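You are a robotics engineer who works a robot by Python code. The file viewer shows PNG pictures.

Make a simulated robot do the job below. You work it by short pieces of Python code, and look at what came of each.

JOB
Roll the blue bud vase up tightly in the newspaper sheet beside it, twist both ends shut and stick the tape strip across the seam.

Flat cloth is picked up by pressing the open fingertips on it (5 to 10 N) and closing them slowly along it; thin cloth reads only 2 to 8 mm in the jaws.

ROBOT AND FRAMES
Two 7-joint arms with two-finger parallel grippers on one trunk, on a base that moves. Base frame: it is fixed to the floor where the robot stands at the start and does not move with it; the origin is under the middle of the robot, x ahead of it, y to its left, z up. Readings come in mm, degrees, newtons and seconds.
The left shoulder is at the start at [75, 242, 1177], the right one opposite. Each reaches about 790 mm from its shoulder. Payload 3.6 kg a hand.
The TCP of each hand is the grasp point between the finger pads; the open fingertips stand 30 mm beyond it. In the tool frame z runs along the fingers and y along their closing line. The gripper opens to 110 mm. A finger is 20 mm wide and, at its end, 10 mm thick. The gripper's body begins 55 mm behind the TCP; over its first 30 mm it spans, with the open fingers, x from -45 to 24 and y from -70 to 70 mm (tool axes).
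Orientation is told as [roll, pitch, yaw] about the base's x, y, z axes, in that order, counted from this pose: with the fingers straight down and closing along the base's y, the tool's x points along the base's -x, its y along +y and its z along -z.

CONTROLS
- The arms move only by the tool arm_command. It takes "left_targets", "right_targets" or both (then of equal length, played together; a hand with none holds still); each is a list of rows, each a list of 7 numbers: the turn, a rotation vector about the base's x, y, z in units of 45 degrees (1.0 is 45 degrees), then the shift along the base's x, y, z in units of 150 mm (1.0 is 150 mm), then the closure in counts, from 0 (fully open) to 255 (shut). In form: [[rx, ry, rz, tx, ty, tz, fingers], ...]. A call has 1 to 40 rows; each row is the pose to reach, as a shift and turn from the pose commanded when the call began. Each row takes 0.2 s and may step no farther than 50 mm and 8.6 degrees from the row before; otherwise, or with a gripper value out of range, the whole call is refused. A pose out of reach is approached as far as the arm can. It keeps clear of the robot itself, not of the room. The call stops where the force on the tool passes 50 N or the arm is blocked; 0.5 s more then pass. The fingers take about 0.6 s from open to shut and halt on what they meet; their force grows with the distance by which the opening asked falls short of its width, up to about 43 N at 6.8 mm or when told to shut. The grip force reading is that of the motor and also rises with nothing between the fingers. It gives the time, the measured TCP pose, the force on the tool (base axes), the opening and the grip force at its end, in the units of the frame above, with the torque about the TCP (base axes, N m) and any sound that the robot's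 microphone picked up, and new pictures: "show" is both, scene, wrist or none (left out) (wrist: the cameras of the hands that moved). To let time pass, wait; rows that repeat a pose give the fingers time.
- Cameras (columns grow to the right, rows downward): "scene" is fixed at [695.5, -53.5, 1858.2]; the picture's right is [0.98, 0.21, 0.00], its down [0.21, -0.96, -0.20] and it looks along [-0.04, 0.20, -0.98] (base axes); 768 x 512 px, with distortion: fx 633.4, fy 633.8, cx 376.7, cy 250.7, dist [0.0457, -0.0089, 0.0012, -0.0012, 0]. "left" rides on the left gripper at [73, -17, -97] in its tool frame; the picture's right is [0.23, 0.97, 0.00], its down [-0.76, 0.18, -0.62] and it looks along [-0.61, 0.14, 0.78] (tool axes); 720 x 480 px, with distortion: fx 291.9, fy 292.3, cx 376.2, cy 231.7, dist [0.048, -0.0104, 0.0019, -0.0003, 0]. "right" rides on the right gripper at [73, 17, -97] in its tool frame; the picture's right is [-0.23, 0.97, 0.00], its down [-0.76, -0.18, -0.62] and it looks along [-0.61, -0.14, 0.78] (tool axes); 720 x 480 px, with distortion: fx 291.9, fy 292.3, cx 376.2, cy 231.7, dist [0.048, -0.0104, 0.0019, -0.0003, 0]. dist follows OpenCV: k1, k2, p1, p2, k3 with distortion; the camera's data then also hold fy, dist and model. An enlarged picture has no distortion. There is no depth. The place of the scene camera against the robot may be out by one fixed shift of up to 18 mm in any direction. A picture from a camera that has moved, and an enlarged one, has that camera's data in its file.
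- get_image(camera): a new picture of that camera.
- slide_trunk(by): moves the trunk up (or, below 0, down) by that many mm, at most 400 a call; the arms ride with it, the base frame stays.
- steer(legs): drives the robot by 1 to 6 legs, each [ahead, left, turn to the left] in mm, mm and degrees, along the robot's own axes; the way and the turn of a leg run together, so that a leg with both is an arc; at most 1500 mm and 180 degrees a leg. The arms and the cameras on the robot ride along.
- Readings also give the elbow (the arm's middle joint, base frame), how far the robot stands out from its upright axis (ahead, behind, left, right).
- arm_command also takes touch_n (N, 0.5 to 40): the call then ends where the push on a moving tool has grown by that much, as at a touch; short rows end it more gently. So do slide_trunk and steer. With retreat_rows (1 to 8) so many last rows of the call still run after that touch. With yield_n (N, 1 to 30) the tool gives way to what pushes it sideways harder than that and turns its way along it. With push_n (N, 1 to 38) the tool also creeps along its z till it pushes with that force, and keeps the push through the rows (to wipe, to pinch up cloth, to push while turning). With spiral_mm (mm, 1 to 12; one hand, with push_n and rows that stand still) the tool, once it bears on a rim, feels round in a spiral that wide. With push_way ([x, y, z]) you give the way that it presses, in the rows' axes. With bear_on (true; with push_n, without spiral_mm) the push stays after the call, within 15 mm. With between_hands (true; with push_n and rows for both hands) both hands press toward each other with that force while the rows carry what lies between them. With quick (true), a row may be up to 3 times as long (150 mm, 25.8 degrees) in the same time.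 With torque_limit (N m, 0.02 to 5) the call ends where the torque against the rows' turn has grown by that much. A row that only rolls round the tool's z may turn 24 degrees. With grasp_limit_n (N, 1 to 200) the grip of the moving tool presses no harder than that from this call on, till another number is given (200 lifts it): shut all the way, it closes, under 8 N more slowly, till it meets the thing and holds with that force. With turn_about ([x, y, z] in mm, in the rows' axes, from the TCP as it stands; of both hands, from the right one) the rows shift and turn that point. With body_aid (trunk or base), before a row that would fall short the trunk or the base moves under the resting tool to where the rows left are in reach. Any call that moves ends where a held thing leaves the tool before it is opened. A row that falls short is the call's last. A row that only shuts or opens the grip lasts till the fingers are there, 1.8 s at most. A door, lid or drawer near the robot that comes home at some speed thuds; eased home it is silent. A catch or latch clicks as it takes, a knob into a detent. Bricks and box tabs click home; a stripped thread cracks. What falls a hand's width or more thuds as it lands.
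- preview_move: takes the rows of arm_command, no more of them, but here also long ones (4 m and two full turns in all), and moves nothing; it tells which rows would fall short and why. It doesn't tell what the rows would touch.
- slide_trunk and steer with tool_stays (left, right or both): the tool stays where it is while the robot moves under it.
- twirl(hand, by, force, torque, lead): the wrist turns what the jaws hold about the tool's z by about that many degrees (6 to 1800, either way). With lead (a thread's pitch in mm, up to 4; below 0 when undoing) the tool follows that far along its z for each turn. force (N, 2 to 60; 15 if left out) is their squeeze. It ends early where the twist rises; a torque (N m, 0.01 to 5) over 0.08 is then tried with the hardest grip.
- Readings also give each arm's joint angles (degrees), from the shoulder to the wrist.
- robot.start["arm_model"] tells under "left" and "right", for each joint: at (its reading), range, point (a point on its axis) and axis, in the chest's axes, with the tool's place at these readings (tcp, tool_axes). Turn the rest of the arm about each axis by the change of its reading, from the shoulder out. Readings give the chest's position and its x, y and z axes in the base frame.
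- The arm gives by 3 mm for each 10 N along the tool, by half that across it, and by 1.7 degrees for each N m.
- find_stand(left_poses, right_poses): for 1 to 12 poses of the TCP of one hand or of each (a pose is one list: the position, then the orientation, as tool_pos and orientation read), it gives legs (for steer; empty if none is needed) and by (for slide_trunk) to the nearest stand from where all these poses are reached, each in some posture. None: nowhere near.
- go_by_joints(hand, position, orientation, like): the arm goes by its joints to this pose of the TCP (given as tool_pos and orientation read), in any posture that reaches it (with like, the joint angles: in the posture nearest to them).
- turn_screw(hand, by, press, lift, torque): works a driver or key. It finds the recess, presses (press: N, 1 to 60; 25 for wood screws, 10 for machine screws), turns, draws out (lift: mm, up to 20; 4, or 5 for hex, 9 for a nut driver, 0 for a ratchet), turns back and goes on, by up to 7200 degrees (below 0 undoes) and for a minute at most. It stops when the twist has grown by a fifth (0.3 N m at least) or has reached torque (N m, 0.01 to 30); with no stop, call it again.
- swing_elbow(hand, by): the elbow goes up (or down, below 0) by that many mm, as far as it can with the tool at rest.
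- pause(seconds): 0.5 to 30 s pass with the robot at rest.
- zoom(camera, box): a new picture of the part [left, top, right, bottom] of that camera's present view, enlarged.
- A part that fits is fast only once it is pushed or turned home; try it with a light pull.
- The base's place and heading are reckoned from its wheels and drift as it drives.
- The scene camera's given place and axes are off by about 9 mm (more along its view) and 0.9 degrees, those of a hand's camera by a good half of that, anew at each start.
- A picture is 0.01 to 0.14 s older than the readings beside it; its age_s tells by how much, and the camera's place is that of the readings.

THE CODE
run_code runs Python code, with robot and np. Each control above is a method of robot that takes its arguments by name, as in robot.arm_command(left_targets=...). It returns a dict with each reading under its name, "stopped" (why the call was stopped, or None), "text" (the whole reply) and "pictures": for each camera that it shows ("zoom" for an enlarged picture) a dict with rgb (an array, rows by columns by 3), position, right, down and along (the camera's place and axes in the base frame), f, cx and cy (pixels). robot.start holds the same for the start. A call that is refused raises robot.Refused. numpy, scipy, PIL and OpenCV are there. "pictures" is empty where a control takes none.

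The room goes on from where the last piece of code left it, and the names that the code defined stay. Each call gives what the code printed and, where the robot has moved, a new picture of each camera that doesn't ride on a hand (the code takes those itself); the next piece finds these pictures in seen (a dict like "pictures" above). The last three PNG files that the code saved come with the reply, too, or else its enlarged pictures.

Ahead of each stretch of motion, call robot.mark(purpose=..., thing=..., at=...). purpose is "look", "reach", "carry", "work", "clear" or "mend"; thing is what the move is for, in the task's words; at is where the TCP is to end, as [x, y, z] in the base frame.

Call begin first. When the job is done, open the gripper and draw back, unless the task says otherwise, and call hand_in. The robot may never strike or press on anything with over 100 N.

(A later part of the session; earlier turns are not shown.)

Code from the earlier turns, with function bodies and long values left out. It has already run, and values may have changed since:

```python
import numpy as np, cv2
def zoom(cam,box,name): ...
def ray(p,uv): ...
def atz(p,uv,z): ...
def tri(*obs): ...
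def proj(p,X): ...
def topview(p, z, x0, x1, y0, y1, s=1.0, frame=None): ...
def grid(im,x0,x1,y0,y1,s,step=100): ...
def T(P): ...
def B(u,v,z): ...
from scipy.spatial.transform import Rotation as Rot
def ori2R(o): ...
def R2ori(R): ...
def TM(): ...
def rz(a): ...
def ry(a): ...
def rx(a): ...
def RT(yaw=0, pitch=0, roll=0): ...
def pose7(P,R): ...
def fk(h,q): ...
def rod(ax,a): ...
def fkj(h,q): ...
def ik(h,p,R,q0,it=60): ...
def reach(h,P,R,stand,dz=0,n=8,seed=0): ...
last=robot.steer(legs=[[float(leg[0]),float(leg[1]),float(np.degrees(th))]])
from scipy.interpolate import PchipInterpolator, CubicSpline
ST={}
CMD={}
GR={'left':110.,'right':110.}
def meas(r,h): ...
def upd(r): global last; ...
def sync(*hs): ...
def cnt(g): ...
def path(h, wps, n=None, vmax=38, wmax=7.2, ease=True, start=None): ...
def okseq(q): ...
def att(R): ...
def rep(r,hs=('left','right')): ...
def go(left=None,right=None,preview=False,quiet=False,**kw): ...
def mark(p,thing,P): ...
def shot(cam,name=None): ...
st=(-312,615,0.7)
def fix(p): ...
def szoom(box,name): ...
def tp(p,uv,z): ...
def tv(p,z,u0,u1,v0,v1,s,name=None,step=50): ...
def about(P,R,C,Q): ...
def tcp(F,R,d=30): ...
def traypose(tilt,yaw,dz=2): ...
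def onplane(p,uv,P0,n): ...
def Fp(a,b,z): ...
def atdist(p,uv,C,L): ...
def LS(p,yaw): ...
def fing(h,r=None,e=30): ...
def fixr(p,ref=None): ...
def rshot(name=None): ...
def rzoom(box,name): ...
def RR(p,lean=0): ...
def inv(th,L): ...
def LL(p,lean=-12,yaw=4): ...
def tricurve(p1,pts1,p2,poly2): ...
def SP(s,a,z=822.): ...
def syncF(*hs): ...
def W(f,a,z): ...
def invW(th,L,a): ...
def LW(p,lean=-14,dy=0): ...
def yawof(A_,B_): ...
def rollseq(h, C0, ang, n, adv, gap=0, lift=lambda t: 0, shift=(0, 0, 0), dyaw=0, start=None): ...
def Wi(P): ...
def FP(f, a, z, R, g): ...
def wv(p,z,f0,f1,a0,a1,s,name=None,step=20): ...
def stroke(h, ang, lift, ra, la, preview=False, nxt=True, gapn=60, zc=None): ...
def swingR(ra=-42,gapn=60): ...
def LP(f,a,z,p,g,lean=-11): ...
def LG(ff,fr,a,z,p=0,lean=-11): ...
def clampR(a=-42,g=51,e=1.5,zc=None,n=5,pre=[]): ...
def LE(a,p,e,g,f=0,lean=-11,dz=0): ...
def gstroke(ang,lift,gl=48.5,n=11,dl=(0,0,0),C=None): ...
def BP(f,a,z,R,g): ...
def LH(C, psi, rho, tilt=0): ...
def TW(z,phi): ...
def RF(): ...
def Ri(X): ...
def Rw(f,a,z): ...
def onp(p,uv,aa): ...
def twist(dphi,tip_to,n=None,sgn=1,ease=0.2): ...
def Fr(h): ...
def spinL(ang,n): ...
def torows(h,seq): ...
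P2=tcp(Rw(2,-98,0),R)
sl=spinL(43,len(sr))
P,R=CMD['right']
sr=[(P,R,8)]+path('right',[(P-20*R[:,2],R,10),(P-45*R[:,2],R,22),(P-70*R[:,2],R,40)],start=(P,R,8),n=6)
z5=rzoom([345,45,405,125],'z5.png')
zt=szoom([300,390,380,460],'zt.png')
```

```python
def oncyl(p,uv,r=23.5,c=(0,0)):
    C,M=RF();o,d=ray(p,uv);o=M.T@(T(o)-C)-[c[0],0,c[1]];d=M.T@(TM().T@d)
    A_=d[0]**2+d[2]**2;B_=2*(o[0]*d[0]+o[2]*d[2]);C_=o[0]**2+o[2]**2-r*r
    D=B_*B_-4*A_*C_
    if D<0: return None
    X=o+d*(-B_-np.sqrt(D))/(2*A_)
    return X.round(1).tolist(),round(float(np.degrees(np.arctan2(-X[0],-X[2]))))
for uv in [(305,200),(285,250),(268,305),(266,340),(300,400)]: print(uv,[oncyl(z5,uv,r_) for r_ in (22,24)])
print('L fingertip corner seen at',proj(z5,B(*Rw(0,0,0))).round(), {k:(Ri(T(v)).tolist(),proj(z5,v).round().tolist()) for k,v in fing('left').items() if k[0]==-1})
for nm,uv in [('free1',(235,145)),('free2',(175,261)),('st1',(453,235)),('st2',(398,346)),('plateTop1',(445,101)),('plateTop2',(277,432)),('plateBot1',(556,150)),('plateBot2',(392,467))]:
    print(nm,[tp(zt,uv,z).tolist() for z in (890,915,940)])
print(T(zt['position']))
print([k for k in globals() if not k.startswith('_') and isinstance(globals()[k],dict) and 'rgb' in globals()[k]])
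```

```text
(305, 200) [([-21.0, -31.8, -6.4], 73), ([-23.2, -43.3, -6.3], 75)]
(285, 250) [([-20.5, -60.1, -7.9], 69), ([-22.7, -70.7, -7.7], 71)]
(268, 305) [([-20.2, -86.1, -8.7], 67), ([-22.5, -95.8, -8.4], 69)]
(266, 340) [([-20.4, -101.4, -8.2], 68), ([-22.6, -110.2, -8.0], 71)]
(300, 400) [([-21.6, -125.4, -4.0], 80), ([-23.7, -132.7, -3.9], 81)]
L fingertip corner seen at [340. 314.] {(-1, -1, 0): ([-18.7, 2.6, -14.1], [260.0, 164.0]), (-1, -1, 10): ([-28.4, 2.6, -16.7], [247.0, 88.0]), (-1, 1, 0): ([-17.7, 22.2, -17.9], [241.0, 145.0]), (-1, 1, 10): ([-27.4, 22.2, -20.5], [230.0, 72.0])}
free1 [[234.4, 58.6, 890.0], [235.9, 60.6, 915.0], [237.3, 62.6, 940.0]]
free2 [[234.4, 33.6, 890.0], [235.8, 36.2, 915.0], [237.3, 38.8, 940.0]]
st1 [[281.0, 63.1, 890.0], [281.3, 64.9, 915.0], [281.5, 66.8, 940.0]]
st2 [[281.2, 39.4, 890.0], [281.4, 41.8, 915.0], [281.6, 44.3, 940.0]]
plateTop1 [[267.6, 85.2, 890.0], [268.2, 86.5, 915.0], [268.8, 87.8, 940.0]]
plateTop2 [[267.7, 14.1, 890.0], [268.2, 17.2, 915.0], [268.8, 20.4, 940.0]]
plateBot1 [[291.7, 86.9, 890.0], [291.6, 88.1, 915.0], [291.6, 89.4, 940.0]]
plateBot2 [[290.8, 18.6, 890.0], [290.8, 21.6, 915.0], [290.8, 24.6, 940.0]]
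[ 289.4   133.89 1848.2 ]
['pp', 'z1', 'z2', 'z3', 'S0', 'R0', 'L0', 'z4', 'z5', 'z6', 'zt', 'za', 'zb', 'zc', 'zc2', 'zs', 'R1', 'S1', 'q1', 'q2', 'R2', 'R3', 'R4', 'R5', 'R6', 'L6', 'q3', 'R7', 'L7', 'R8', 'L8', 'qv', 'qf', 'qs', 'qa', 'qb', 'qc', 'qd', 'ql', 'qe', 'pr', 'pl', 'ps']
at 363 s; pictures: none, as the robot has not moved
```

```python
for yaw in (-90,90):
    R=RT(yaw,43,0)
    print('pick',yaw,att(R),'x',R[:,0].round(2),[x[:2] for x in reach('right',tcp((250,51,935),R),R,st,n=8) if x[1][5]>0][:3])
for Cc,psi,tilt in [((200,600,930),8,0),((230,560,950),8,-10),((220,600,950),8,-15)]:
    print(Cc,psi,tilt)
    for rho in (-10,30,55): print('  L',rho,[x[:2] for x in reach('left',*LH(Cc,psi,rho,tilt),st,n=6) if x[1][5]<0][:1])
    Q=rz(psi)@rx(tilt)
    for yaw in (-90,90):
        for p in (-30,0,30):
            R=Q@RT(yaw,p,12)
            print('  R',yaw,p,[x[:2] for x in reach('right',tcp(np.array(Cc)+Q@[0,-42,0],R),R,st,n=8) if x[1][5]>0][:1])
```

```text
pick -90 z[ 0.68  0.   -0.73] y[0.73 0.   0.68] x [-0.  1. -0.] [(56, [83, 86, -88, 88, -103, 39, -96]), (56, [86, 86, -91, 88, -103, 39, -96]), (56, [77, 86, -82, 88, -104, 39, -96])]
pick 90 z[ 0.68  0.   -0.73] y[-0.73  0.   -0.68] x [-0. -1. -0.] [(51, [91, 86, -96, 88, -103, 38, 84])]
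(200, 600, 930) 8 0
  L -10 [(39, [86, 17, -87, 105, 83, -99, 34])]
  L 30 [(33, [85, 10, -76, 70, 127, -111, 14])]
  L 55 [(14, [83, -9, -57, 24, 146, -147, 17])]
  R -90 -30 [(30, [99, 7, -106, 46, -95, 121, -98])]
  R -90 0 [(50, [99, 27, -96, 90, -109, 89, -61])]
  R -90 30 [(25, [107, 34, -111, 117, -139, 65, -22])]
  R 90 -30 []
  R 90 0 []
  R 90 30 [(0, [136, 12, -147, 117, -135, 28, -159])]
(230, 560, 950) 8 -10
  L -10 [(38, [88, 15, -86, 98, 78, -85, 28])]
  L 30 [(27, [84, 4, -70, 59, 125, -105, 3])]
  L 55 []
  R -90 -30 [(23, [102, 0, -115, 30, -105, 137, -115])]
  R -90 0 [(46, [106, 24, -101, 83, -111, 98, -69])]
  R -90 30 [(30, [113, 34, -112, 113, -134, 72, -35])]
  R 90 -30 []
  R 90 0 []
  R 90 30 []
(220, 600, 950) 8 -15
  L -10 [(37, [79, 24, -79, 107, 74, -85, 25])]
  L 30 [(37, [79, 14, -66, 71, 124, -104, 2])]
  L 55 [(13, [83, -10, -36, 17, 133, -146, 2])]
  R -90 -30 [(14, [102, -9, -117, 24, -108, 142, -114])]
  R -90 0 [(38, [110, 15, -106, 81, -108, 98, -64])]
  R -90 30 [(30, [118, 22, -117, 110, -132, 74, -29])]
  R 90 -30 []
  R 90 0 []
  R 90 30 []
at 363 s; pictures: none, as the robot has not moved
```

```python
def swingtwist(R0,R1,want):
    z0,z1=R0[:,2],R1[:,2];ax=np.cross(z0,z1);ang=np.arctan2(np.linalg.norm(ax),z0@z1);ax=ax/np.linalg.norm(ax)
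    D=(Rot.from_rotvec(ax*ang).as_matrix()@R0).T@R1;tw=np.degrees(np.arctan2(D[1,0],D[0,0]))
    tw+=360*round((want-tw)/360)
    return (lambda s,s2=None: Rot.from_rotvec(ax*ang*s).as_matrix()@R0@rz(tw*(s if s2 is None else s2))),np.degrees(ang),tw
def fly(h,pts,R1,want,g1,n,start=None):
    P0,R0=(start or CMD[h])[:2];g0=GR[h] if start is None else start[2]
    f,ang,tw=swingtwist(R0,R1,want);Ps=np.array([P0]+[np.array(p,float) for p in pts])
    d=np.r_[0,np.cumsum(np.linalg.norm(np.diff(Ps,axis=0),axis=1))];fp=PchipInterpolator(d/d[-1],Ps);out=[]
    for k in range(1,n+1):
        t=k/n;s=0.55*t+0.45*(0.5-0.5*np.cos(np.pi*t));out.append((fp(s),f(s),g0+(g1-g0)*s))
    q=[(P0,R0,0)]+out
    print('swing',round(ang),'twist',round(tw),'max step',round(max(np.linalg.norm(b[0]-a[0]) for a,b in zip(q[:-1],q[1:]))),round(max(np.degrees(Rot.from_matrix(b[1]@a[1].T).magnitude()) for a,b in zip(q[:-1],q[1:])),1))
    return out
Rp=RT(90,43,-24);tdir=RT(90,43,0)[:,2]
Fe=np.array([239,51,945.])
Pk=tcp(Fe-45*tdir,Rp)
sr=fly('right',[(175,270,1075),Pk],Rp,250,36,22)
C3=np.array([200,612,935.])
sl=[(*CMD['left'],0)]*4+path('left',[(*LH(C3,8,35,0),0)],n=16)
print(Pk,reach('right',Pk,Rp,st,n=6)[:2])
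pv=go(left=sl,right=sr,preview=True)
```

```text
swing 102 twist 234 max step 23 14.5
[189.62  63.2  997.95] [(33, [93, 91, -94, 111, 60, -68, -24], [377.0, -479.0, 1125.0]), (33, [90, 91, -91, 111, 60, -68, -24], [377.0, -479.0, 1125.0])]
preview: every row is in reach
at 363 s; pictures: scene
```

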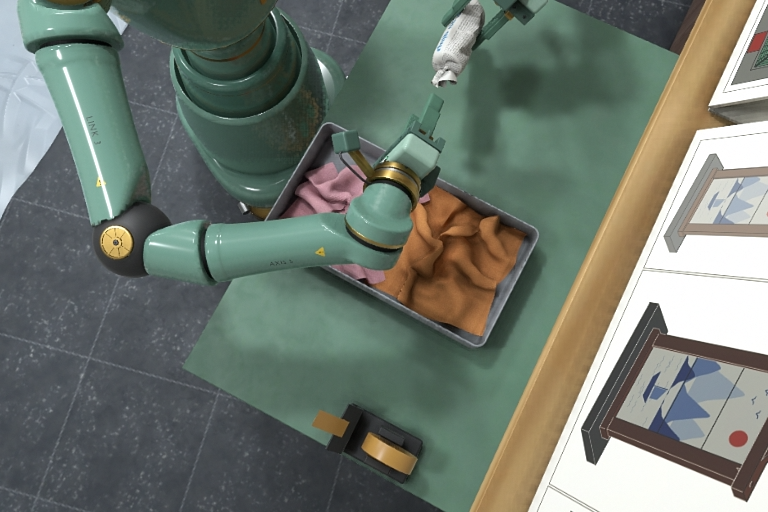

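```python
mark('reach','tape strip',Pk)
r=go(left=sl,right=sr,quick=True)
pr=rshot('r.png');zt=szoom([300,390,380,460],'zt.png');z2=szoom([390,0,530,140],'z2.png')
```

```text
t 367.7 stopped: None
left [203.5 628.5 951.7] z[-0.3  -0.25 -0.92] y[ 0.93  0.13 -0.34] F [-0.1  0.2 -1.7] M [-0.01 -0.02 -0.02] gap 44.7 gf 17.0 q [98, 10, -101, 65, 146, -95, -2]
right [188.9  62.4 998.7] z[ 0.63 -0.41 -0.66] y[-0.73 -0.   -0.68] F [-0.9  0.2 -0.2] M [-0.02 -0.01  0.02] gap 36.3 gf 0.1 q [71, 90, -74, 111, -159, 68, 121]
  > left joints allow a turn about the tool's z of: [210.0, -180.0]
  > right joints allow a turn about the tool's z of: [50.0, -290.0]
at 368 s; pictures: scene, r.png, zt.png, z2.png
```

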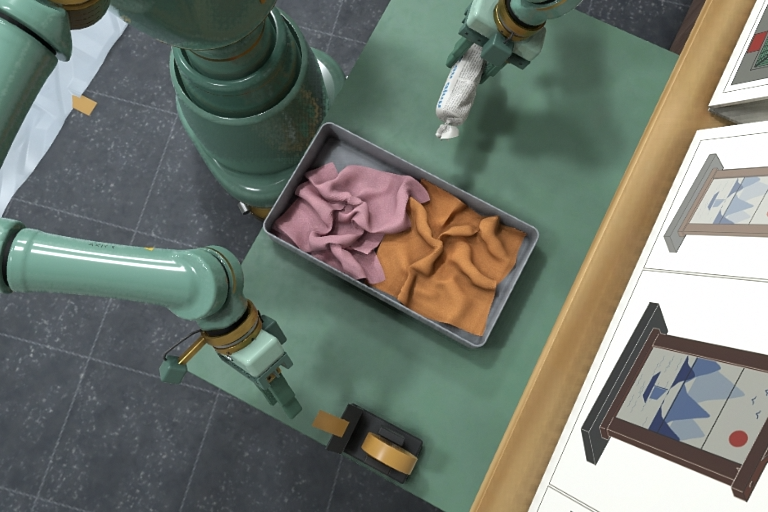

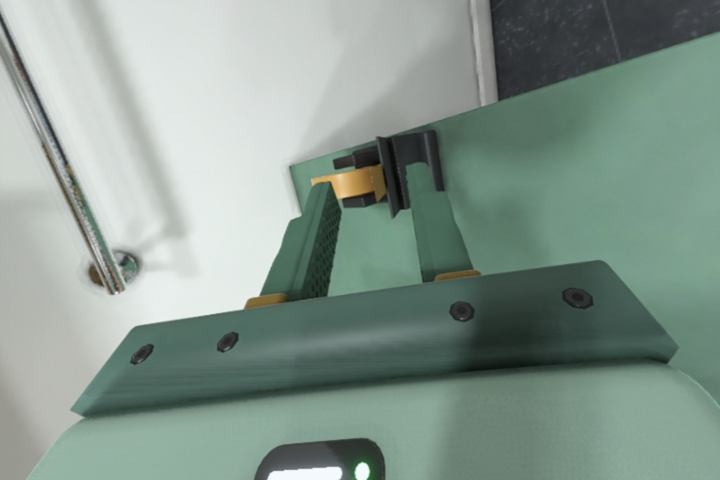

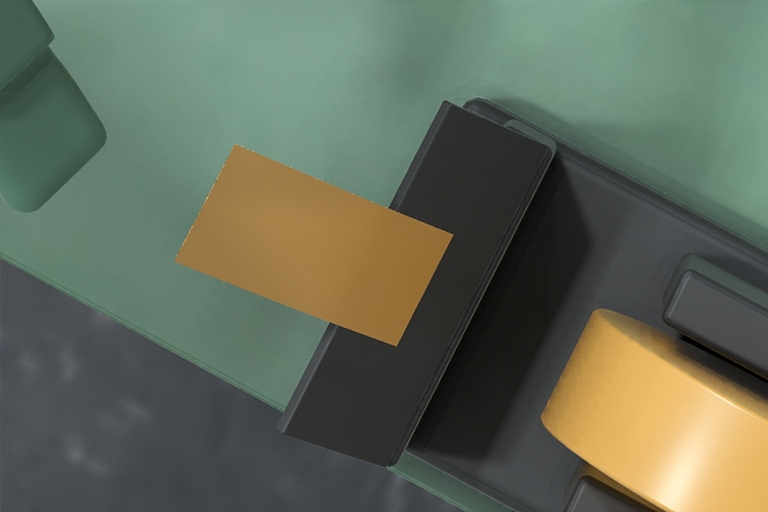

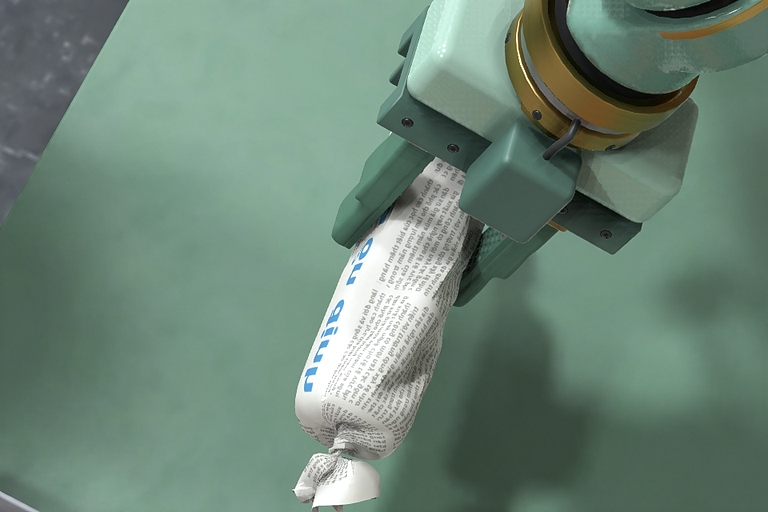

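```python
z5=rzoom([335,125,445,225],'z5.png')
for k,v in fing('right').items(): print(k,T(v).round(1),proj(z5,v).round(),proj(zt,v).round())
```

```text
(-1, -1, 0) [223.7  59.4 988.2] [136. 390.] [136. 138.]
(-1, -1, 10) [231.   59.4 995. ] [ 48. 408.] [168. 158.]
(-1, 1, 0) [218.1  41.1 994.2] [ 76. 227.] [ 55. 219.]
(-1, 1, 10) [ 225.4   41.1 1001. ] [-18. 248.] [ 87. 241.]
(1, -1, 0) [197.2  59.2 963.3] [468. 324.] [23. 65.]
(1, -1, 10) [189.9  59.2 956.5] [564. 304.] [-6. 46.]
(1, 1, 0) [191.7  41.  969.4] [436. 148.] [-56. 143.]
(1, 1, 10) [184.4  40.9 962.5] [540. 125.] [-85. 123.]
at 368 s; pictures: z5.png
```

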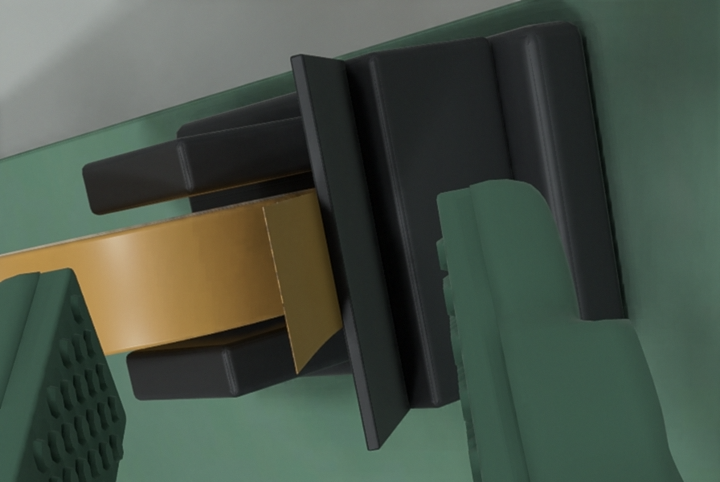

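```python
for os_,or_ in [((0,0),(0,0)),((50,20),(0,-38)),((50,20),(0,-20))]:
    out={}
    for nm,a,b in [('free1',(297,374),(235,145)),('free2',(264,207),(175,261)),('edge1',(343,325),(391,209)),('edge2',(318,190),(331,323)),('pl1',(368,449),(445,101)),('pl2',(292,57),(277,432))]:
        X,e=tri((z5,np.add(a,or_)),(zt,np.add(b,os_)));out[nm]=T(X);print(nm,T(X).round(1),e)
    d=(out['edge1']+out['edge2']-out['free1']-out['free2'])/2;print('dir',(d/np.linalg.norm(d)).round(2),np.linalg.norm(d).round(1),'w',np.linalg.norm(out['free1']-out['free2']).round(1));print()
```

```text
free1 [237.8  64.8 954. ] [1.2, 1.2]
free2 [237.8  42.1 953.7] [1.9, 1.9]
edge1 [268.2  65.2 916.9] [1.2, 1.2]
edge2 [267.8  42.1 916.9] [2.2, 2.2]
pl1 [268.1  87.  916.7] [0.5, 0.5]
pl2 [268.2  20.5 916.3] [3.1, 3.1]
dir [ 0.63  0.   -0.77] 47.7 w 22.7

free1 [247.8  63.3 943.8] [0.6, 0.6]
free2 [247.5  39.9 943.7] [0.4, 0.4]
edge1 [278.8  62.9 904.9] [1.2, 1.2]
edge2 [278.2  39.2 905.1] [0.7, 0.7]
pl1 [278.9  85.6 904.6] [1.5, 1.5]
pl2 [278.3  16.9 905. ] [0.2, 0.2]
dir [ 0.62 -0.01 -0.78] 49.5 w 23.4

free1 [247.5  64.6 944.9] [0.5, 0.5]
free2 [247.5  41.1 944.6] [0.7, 0.7]
edge1 [278.6  64.4 906.3] [0.2, 0.2]
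edge2 [278.1  40.7 906.3] [0.7, 0.7]
pl1 [278.5  87.  906.2] [0.1, 0.1]
pl2 [278.3  18.4 905.9] [1.1, 1.1]
dir [ 0.63 -0.01 -0.78] 49.3 w 23.5
at 368 s; pictures: none, as the robot has not moved
```

```python
Fe=np.array([247.5,52.3,944.3]);Rp=RT(90,38.7,-24);tdir=RT(90,38.7,0)[:,2];ndir=np.array([-tdir[2],0,tdir[0]])
sr=path('right',[(tcp(Fe-14*tdir,Rp),Rp,28),(tcp(Fe+16*tdir,Rp),Rp,20)],n=6)
mark('reach','tape strip',sr[-1][0])
if 'every row' in go(right=sr,preview=True)['text']: r=go(right=sr,grasp_limit_n=15)
z5=rzoom([300,110,440,270],'z5.png');zt=szoom([295,385,385,465],'zt.png')
```

```text
preview: every row is in reach
t 369.4 stopped: None
right [238.3  64.9 953.7] z[ 0.57 -0.41 -0.71] y[-0.78 -0.   -0.63] F [-0.7 -0.4 -0.6] M [ 0.01 -0.01  0.  ] gap 21.3 gf 0.0 q [70, 77, -73, 96, -159, 68, 116]
  > right joints allow a turn about the tool's z of: [60.0, -300.0]
at 369 s; pictures: scene, z5.png, zt.png
```

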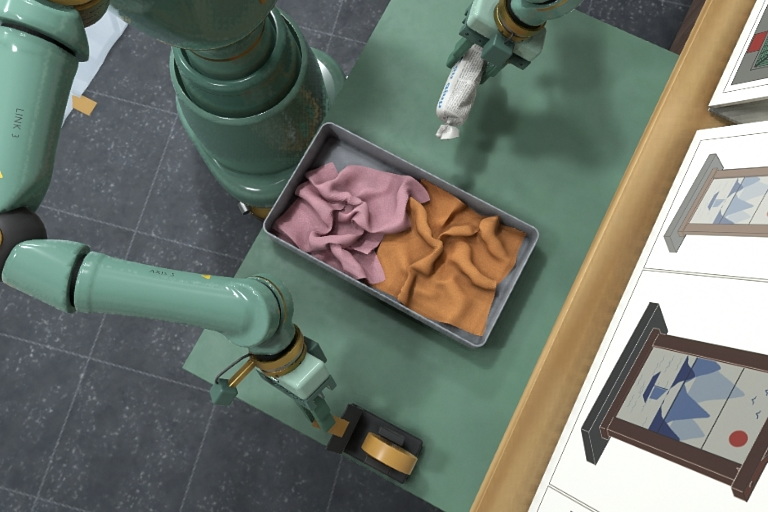

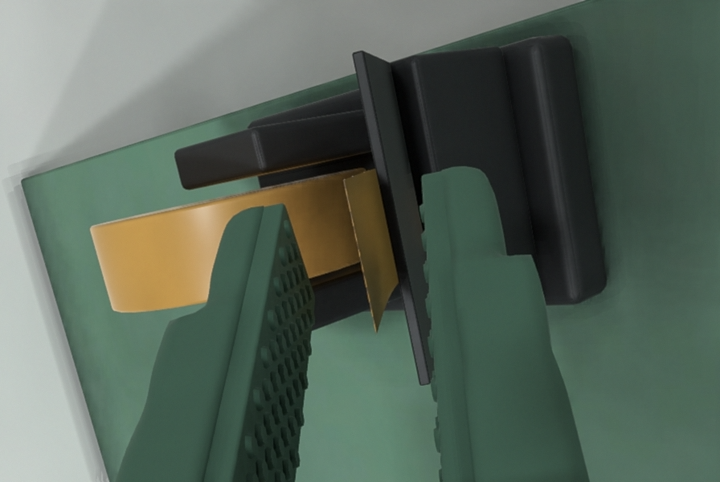

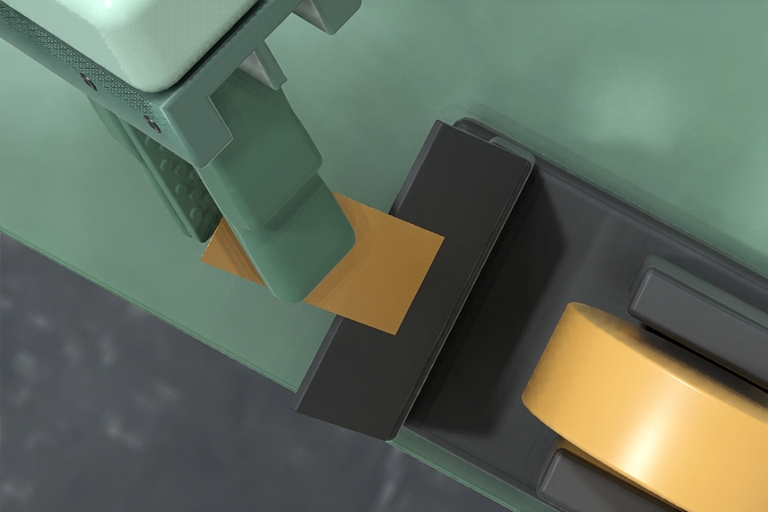

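```python
P,R=CMD['right']
P2=P+1.5*tdir
mark('work','tape strip',P2)
r=go(right=[(P2,R,0)],grasp_limit_n=15)
z5=rzoom([300,110,440,270],'z5a.png')
G0=P2+30*R[:,2]
L0=49.4-17  # free length between the tips and the plate's edge
E0=Fe+49.4*tdir
def peel(al,s):
    # strip leaves the plate s mm below its top edge at al degrees
    d=-tdir*np.cos(np.radians(al))+ndir*np.sin(np.radians(al))
    G=E0+s*tdir+(L0+s-0.02*al)*d;Rk=ry(0.7*al)@Rp
    return (tcp(G,Rk),Rk,0)
print(G0,peel(0,0)[0]+30*Rp[:,2],att(peel(40,0)[1]))
sr=[peel(al,s) for al,s in [(8,0),(17,0),(26,0.5),(34,2),(41,5),(45,9)]]
mark('work','tape strip',sr[-1][0])
if last['right_finger_gap']<3 and 'every row' in go(right=sr,preview=True)['text']: r=go(right=sr)
z5=rzoom([300,110,440,270],'z5.png');zt=szoom([295,385,385,465],'zt.png')
```

```text
t 370.0 stopped: None
right [240.3  62.4 952.7] z[ 0.57 -0.41 -0.71] y[-0.78 -0.   -0.63] F [-0.5  0.5 -0.1] M [-0.01  0.01 -0.03] gap 12.6 gf 0.2 q [70, 77, -73, 96, -159, 68, 115]
  > right joints allow a turn about the tool's z of: [60.0, -300.0]
[258.44  52.3  930.64] [258.13  52.3  931.03] z[ 0.17 -0.41 -0.9 ] y[-0.98  0.   -0.19]
at 370 s; pictures: scene, z5a.png, z5.png, zt.png
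```

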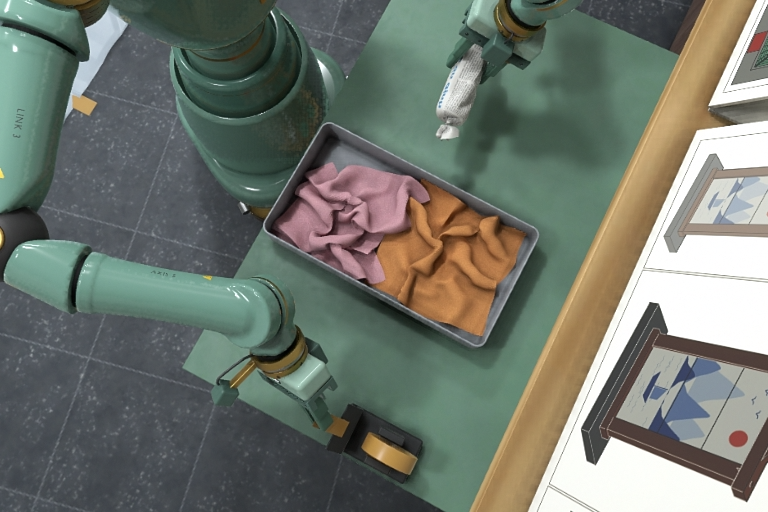

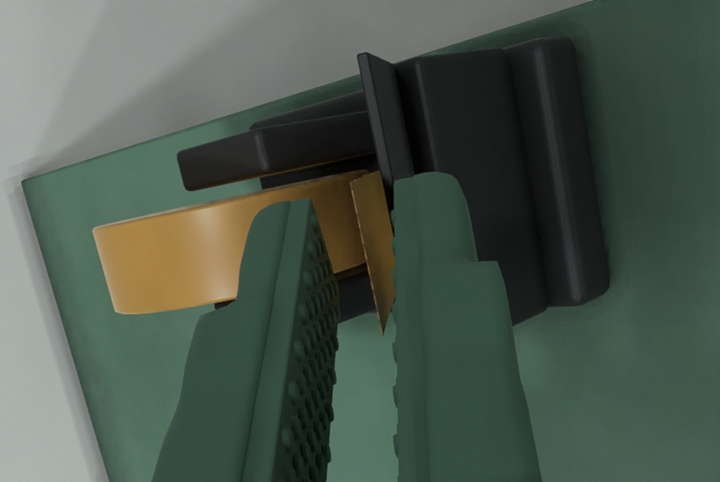

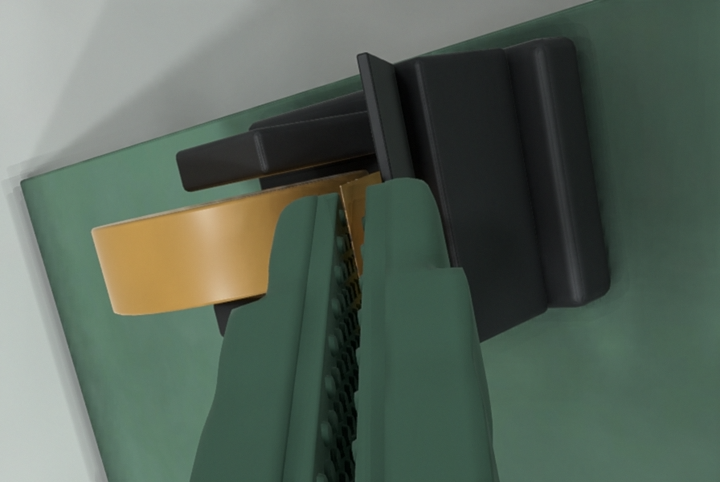

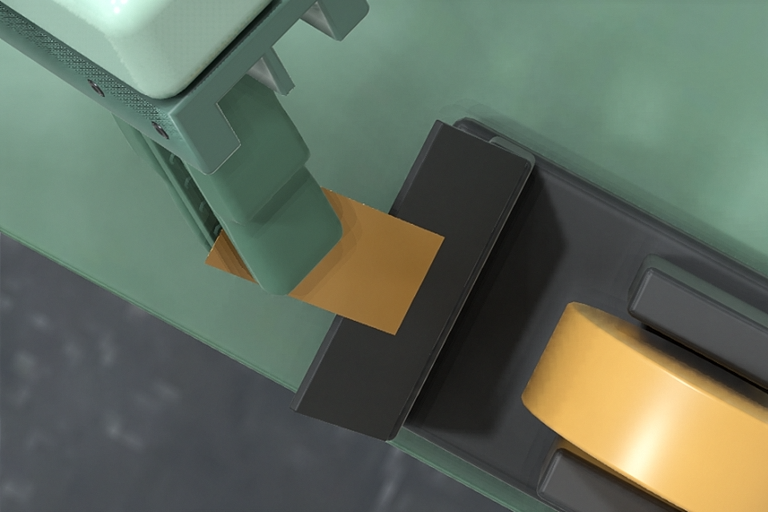

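```python
P,R=CMD['right']
sr=[(P,R,0)]+[peel(al,s) for al,s in [(8,0),(17,0),(26,0.5),(34,2),(41,5),(45,9)]]
mark('work','tape strip',sr[-1][0])
if 'every row' in go(right=sr,preview=True)['text']: r=go(right=sr)
z5=rzoom([300,110,440,270],'z5.png');zt=szoom([295,385,385,465],'zt.png')
```

```text
preview: every row is in reach
t 372.3 stopped: None
right [283.9  63.3 966.4] z[ 0.12 -0.41 -0.9 ] y[-0.99 -0.01 -0.13] F [-0.   1.3  0.2] M [-0.   -0.03 -0.02] gap 1.6 gf 13.6 q [90, 54, -85, 59, -149, 99, 69]
  > right joints allow a turn about the tool's z of: [110.0, -250.0]
at 372 s; pictures: scene, z5.png, zt.png
```

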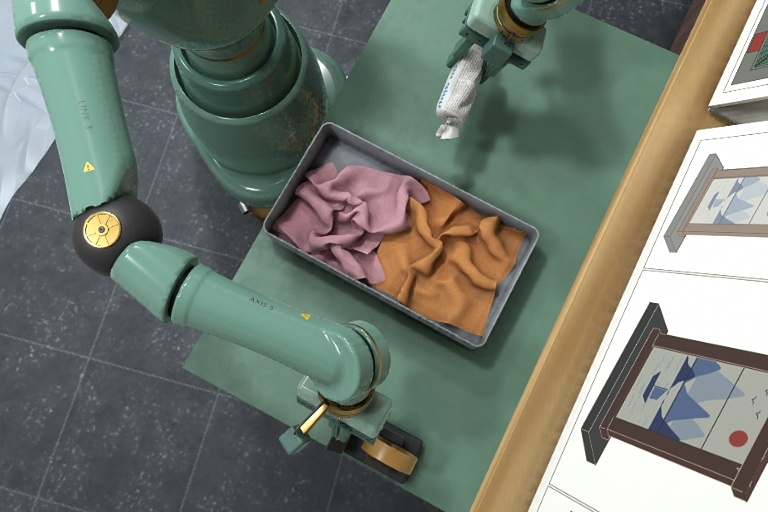

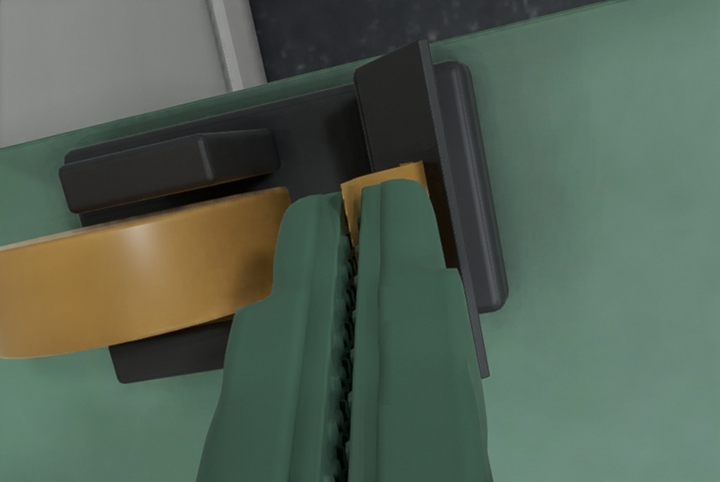

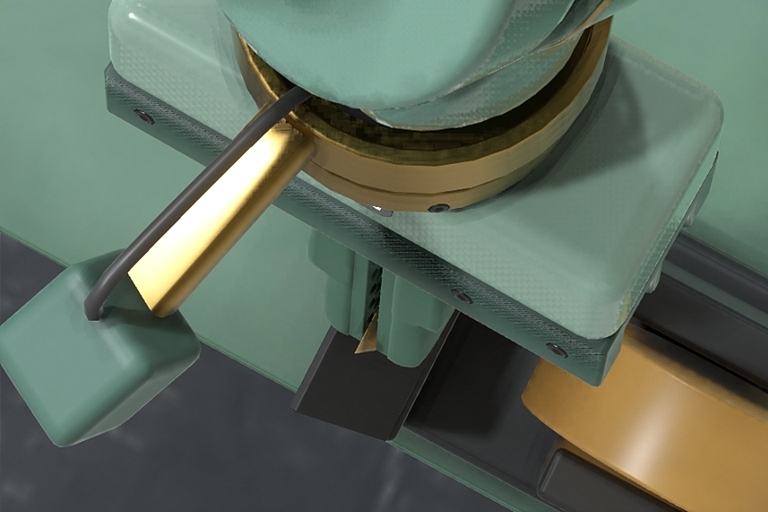

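```python
z5=rzoom([345,140,405,200],'z5.png')
P,R=ST['right'];G=P+30*R[:,2];t=R@(Rp.T@tdir)
for nm,X in [('stuck end',(291.5,40.5,889.5)),('plate edge',(278.3,40.7,906.3)),('plate corner',(278.3,18.4,905.9)),('held corner',G-17*t+[0,-12,0]),('straight end',G+53*t+[0,-12,0])]:
    print(nm,np.round(X,1),proj(z5,B(*X)).round())
zt=szoom([325,420,360,455],'zt.png')
```

```text
stuck end [291.5  40.5 889.5] [430. 134.]
plate edge [278.3  40.7 906.3] [559. 109.]
plate corner [278.3  18.4 905.9] [ 503. -211.]
held corner [285.4  39.1 956.1] [290. 132.]
straight end [294.5  38.7 886.7] [397. 119.]
at 372 s; pictures: z5.png, zt.png
```

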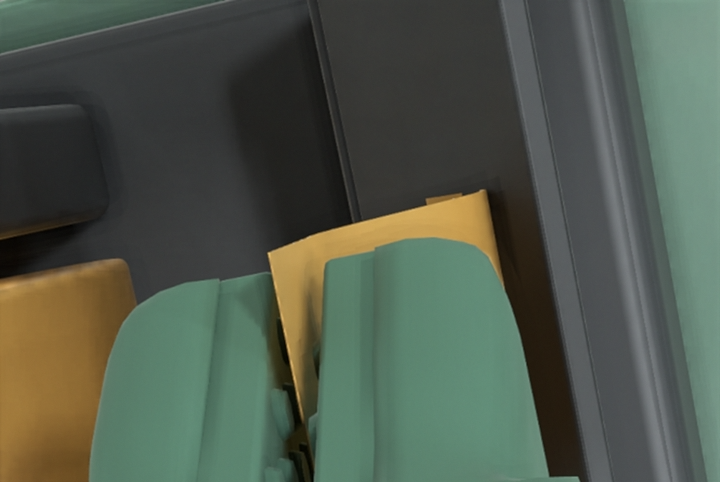

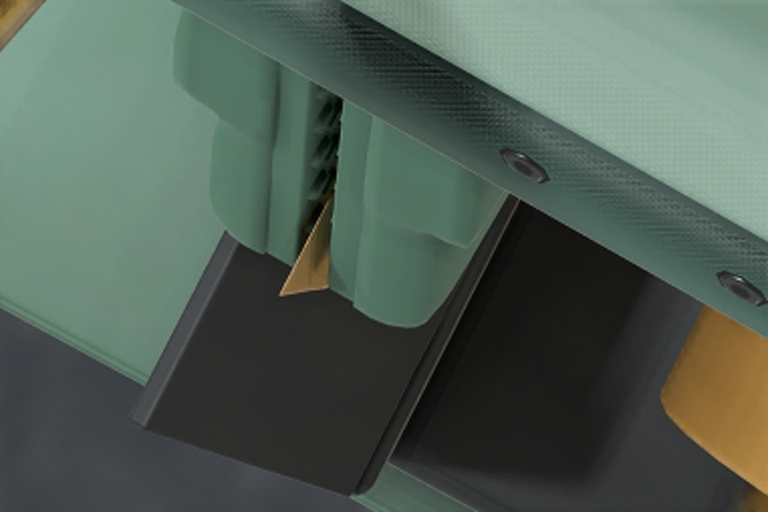

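```python
sr=[peel(al,s) for al,s in [(46,13),(46,17),(46,21)]]
P,R,_=sr[-1]
sr+=[(P+[-0.5,0,6],R,0),(P+[-2,2,16],R,0),(P+[-6,8,32],R,0),(P+[-12,18,48],R,0)]
mark('work','tape strip',sr[-1][0])
if 'every row' in go(right=sr,preview=True)['text']: r=go(right=sr)
z5=rzoom([300,110,440,270],'z5.png');zt=szoom([295,375,415,475],'zt.png')
```

```text
preview: every row is in reach
t 375.0 stopped: None
right [ 283.3   82.7 1016. ] z[ 0.11 -0.41 -0.91] y[-0.99 -0.01 -0.12] F [ 0.3 -1.1  0.9] M [-0.01 -0.03  0.01] gap 1.6 gf 13.3 q [98, 54, -89, 63, -149, 107, 67]
  > right joints allow a turn about the tool's z of: [110.0, -250.0]
at 375 s; pictures: scene, z5.png, zt.png
```

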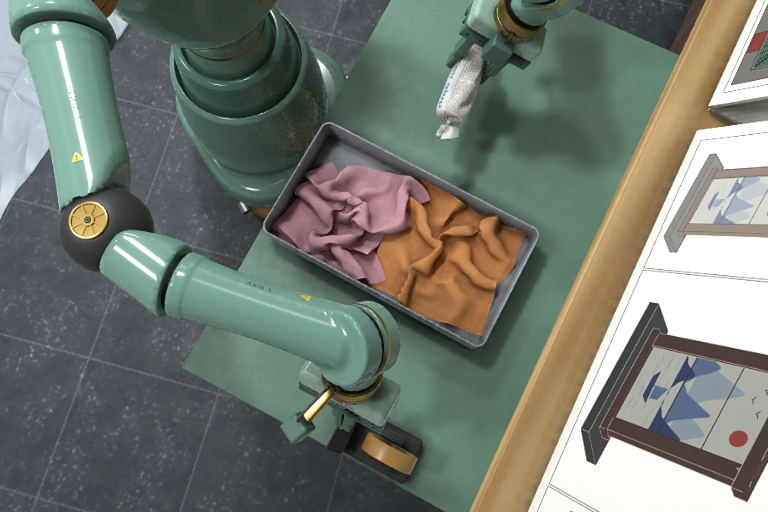

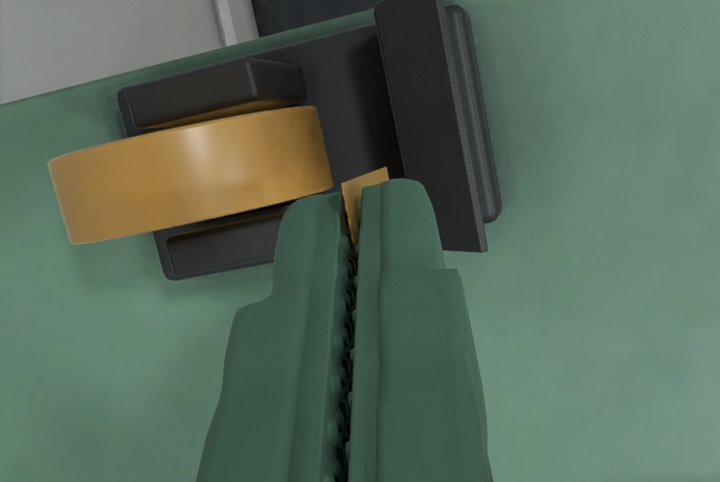

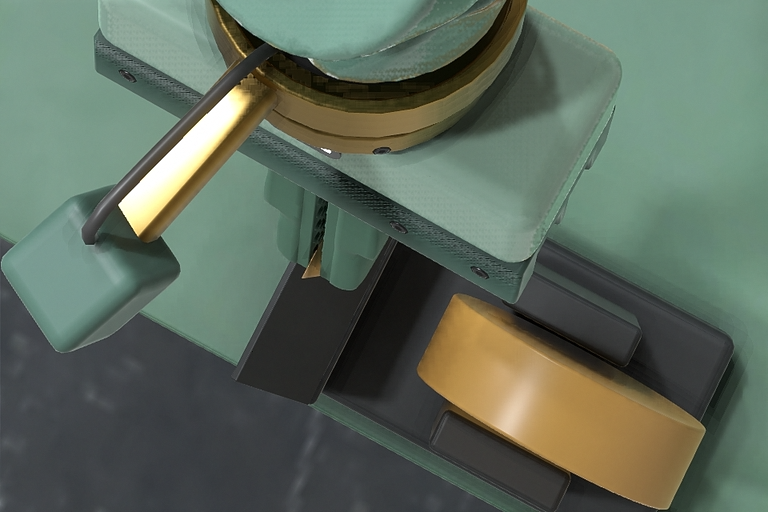

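```python
tT=Rp.T@tdir
C,M=RF();aa=M[:,1];psi=np.degrees(np.arctan2(-aa[0],aa[1]));tl=np.degrees(np.arcsin(aa[2]))
QW=rz(psi)@rx(tl);rho_=np.degrees(np.arctan2(-(QW.T@M[:,0])[2],(QW.T@M[:,0])[0]))
print(C,psi,tl,rho_)
def TK(p,rad,s,a=-44,g=0,lean=24):
    R=QW@RT(-90,p,lean);return (tcp(C+a*aa-rad*R[:,1]-s*(R@tT),R),R,g)
def boxes(h,P,R,g):
    sg=1 if h=='right' else -1
    bs=[((-10,10),(g/2,g/2+16),(-55,30)),((-10,10),(-g/2-16,-g/2),(-55,30)),((-45,24),(-70,70),(-85,-55)),((-30,30),(-64,64),(-120,-70)),((-45,45),(-45,45),(-200,-120)),((65,100),(sg*19-17,sg*19+17),(-128,-92))]
    return [np.array([P+R@[x,y,z] for x in np.linspace(*b[0],5) for y in np.linspace(*b[1],9) for z in np.linspace(*b[2],7)]) for b in bs]
from scipy.spatial.distance import cdist
def clr(sr_,sl_=None):
    sl_=sl_ or (*ST['left'],45)
    A_=boxes('right',sr_[0],sr_[1],sr_[2]);B_=boxes('left',sl_[0],sl_[1],45)
    d=np.array([[cdist(a,b).min() for b in B_] for a in A_]);i=np.unravel_index(d.argmin(),d.shape);return round(d.min(),1),tuple(int(x) for x in i)
for p in (-25,-10,0,11,30): print(p,clr(TK(p,24,24)),clr(TK(p,0,-3,g=45)))
Pe,Re,_=TK(11,35,25)
sr=fly('right',[(215,300,1045),(Pe[0]-18,Pe[1]-70,Pe[2]+22),Pe],Re,-180,0,22)
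for p,R_,_ in sr[10::2]:
    tp_=p+30*R_[:,2];print(tp_.round(),Ri(tp_),Ri(tp_+53*(R_@tT)),clr((p,R_,0)))
pv=go(right=sr,preview=True)
```

```text
[199.79 609.56 933.73] 7.916869394235892 -0.3759083283579479 34.72098226369692
-25 (np.float64(6.5), (5, 4)) (np.float64(0.5), (5, 4))
-10 (np.float64(5.7), (5, 4)) (np.float64(2.5), (5, 4))
0 (np.float64(6.8), (5, 4)) (np.float64(1.8), (5, 4))
11 (np.float64(26.8), (5, 3)) (np.float64(1.6), (5, 4))
30 (np.float64(37.8), (1, 1)) (np.float64(20.0), (5, 2))
swing 49 twist -189 max step 29 11.1
[ 211.  320. 1014.] [ -68.5 -289.2   48.3] [ -52.4 -288.1   -2.2] (np.float64(212.5), (2, 2))
[ 185.  374. 1005.] [ -78.  -231.6   30.6] [ -60.1 -233.7  -19.2] (np.float64(162.7), (2, 2))
[162. 426. 990.] [ -83.1 -177.2    9.8] [ -61.  -181.4  -38.2] (np.float64(134.7), (2, 2))
[150. 473. 976.] [ -79.7 -128.7   -4.6] [ -52.4 -133.3  -49.8] (np.float64(94.9), (5, 2))
[152. 514. 965.] [-67.4 -88.2  -8.9] [-34.9 -91.5 -50.7] (np.float64(63.1), (5, 4))
[162. 547. 956.] [-50.3 -56.6  -8.4] [-13.9 -57.7 -46.9] (np.float64(39.6), (5, 3))
preview: every row is in reach
at 375 s; pictures: scene
```

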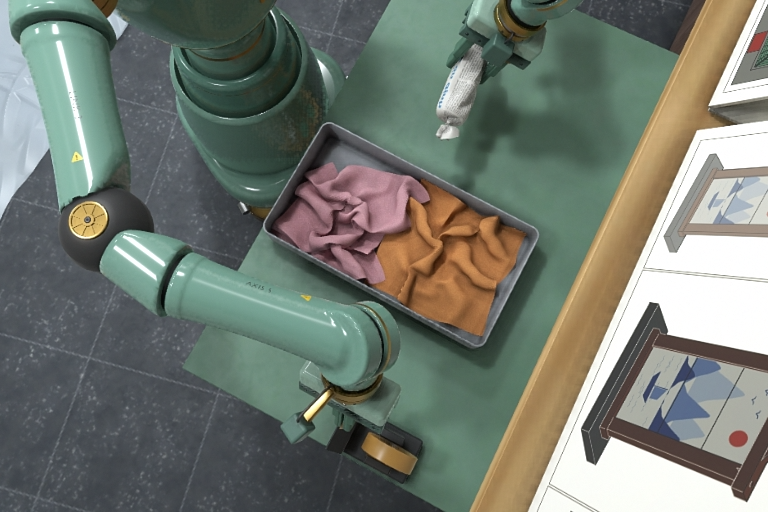

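```python
mark('carry','tape strip',Pe)
r=go(right=sr,quick=True)
pr=rshot('r.png');z2=szoom([410,20,510,120],'z2.png');z5=rzoom([290,90,470,250],'z5.png')
```

```text
t 380.0 stopped: None
right [162.8 548.1 980.8] z[ 0.11  0.42 -0.9 ] y[0.97 0.14 0.19] F [-0.9  0.1 -0.7] M [-0.   -0.03  0.01] gap 1.6 gf 13.8 q [92, 39, -88, 110, -115, 75, -50]
  > right joints allow a turn about the tool's z of: [250.0, -120.0]
at 380 s; pictures: scene, r.png, z2.png, z5.png
```

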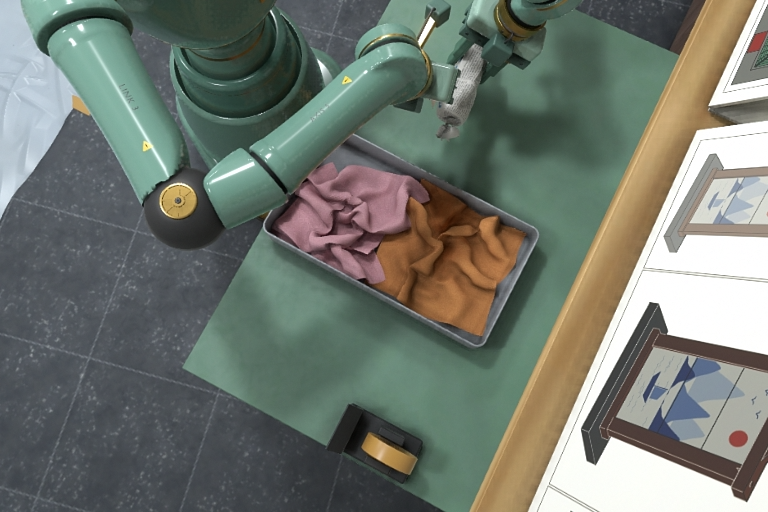

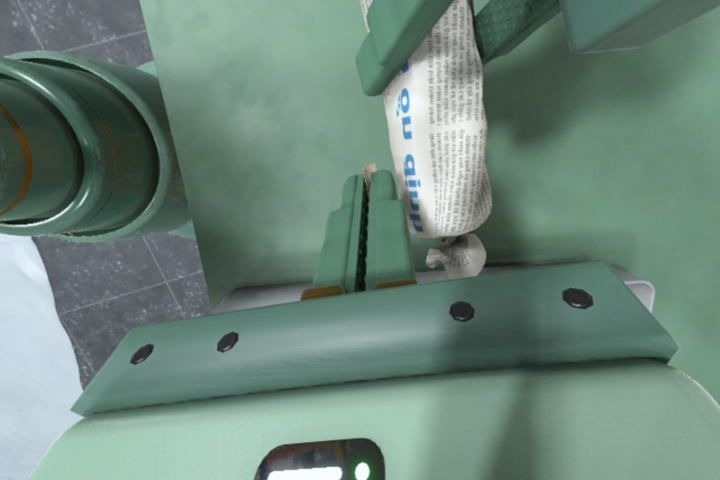

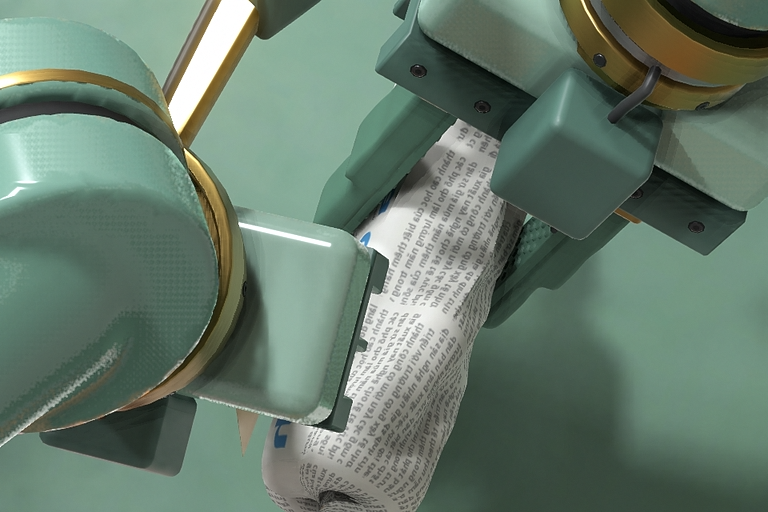

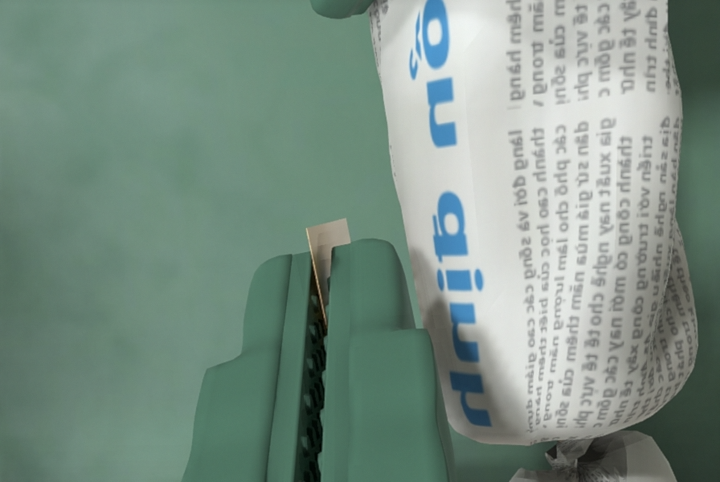

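```python
P,R=ST['right'];G=P+30*R[:,2];t=R@tT;w=np.cross(R[:,1],t);w*=np.sign(w@aa)
print('tips',Ri(G),'far',Ri(G+53*t))
for s in (-17,0,25,53): print(s,proj(z5,B(*(G+s*t+12*w))).round(),proj(z2,B(*(G+s*t-12*w))).round())
off=np.array([346,218])-proj(z5,B(*(G+53*t+12*w)));print('offset',off)
C,M=RF();n=R[:,1]
def sil(p,uv):
    o,d=ray(p,np.array(uv,float)-off);o=M.T@(T(o)-C);d=M.T@(TM().T@d)
    k=-(o[0]*d[0]+o[2]*d[2])/(d[0]**2+d[2]**2);X=o+k*d
    return round(X[1]),round(float(np.hypot(X[0],X[2])),1),round(float(np.degrees(np.arctan2(-X[0],-X[2]))))
print('back',[sil(z5,uv) for uv in [(372,20),(385,100),(392,170),(405,235),(420,310)]])
print('front',[sil(z5,uv) for uv in [(668,20),(682,110),(676,210),(694,320),(690,375)]])
print('neck',sil(z5,(570,447)))
```

```text
tips [-44.  -43.7  -6.5] far [ -6.2 -43.4 -43.6]
-17 [295. 211.] [226. 348.]
0 [311. 208.] [231. 377.]
25 [328. 205.] [239. 417.]
53 [343. 202.] [248. 461.]
offset [ 2.83 15.98]
back [(1, 21.1, 46), (-13, 21.5, 46), (-25, 22.6, 47), (-37, 22.5, 47), (-51, 22.4, 47)]
front [(-11, 28.2, -150), (-26, 28.8, -150), (-42, 26.0, -149), (-62, 26.8, -150), (-72, 25.0, -149)]
neck (-84, 1.5, -141)
at 380 s; pictures: none, as the robot has not moved
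```

```python
sr=path('right',[TK(11,24,27),TK(11,20,27)],n=5)
mark('carry','tape strip',sr[-1][0])
r=go(right=sr)
print(Fr('right'),Fr('left'))
z2=szoom([420,70,470,120],'z2.png');z5=rzoom([330,120,430,220],'z5.png')
```

```text
t 381.3 stopped: None
right [177.3 549.9 985.1] z[ 0.11  0.42 -0.9 ] y[0.97 0.14 0.19] F [-0.1 -0.5 -0.6] M [-0.01  0.03 -0.04] gap 1.6 gf 13.9 q [92, 37, -88, 106, -114, 75, -53]
  > right joints allow a turn about the tool's z of: [260.0, -120.0]
(array([ 0.2, -0.5, -0.6]), array([ 0.02,  0.03, -0.04])) (array([ 0.7, -0.2, -0.1]), array([ 0.02, -0.02,  0.01]))
at 382 s; pictures: scene, z2.png, z5.png
```

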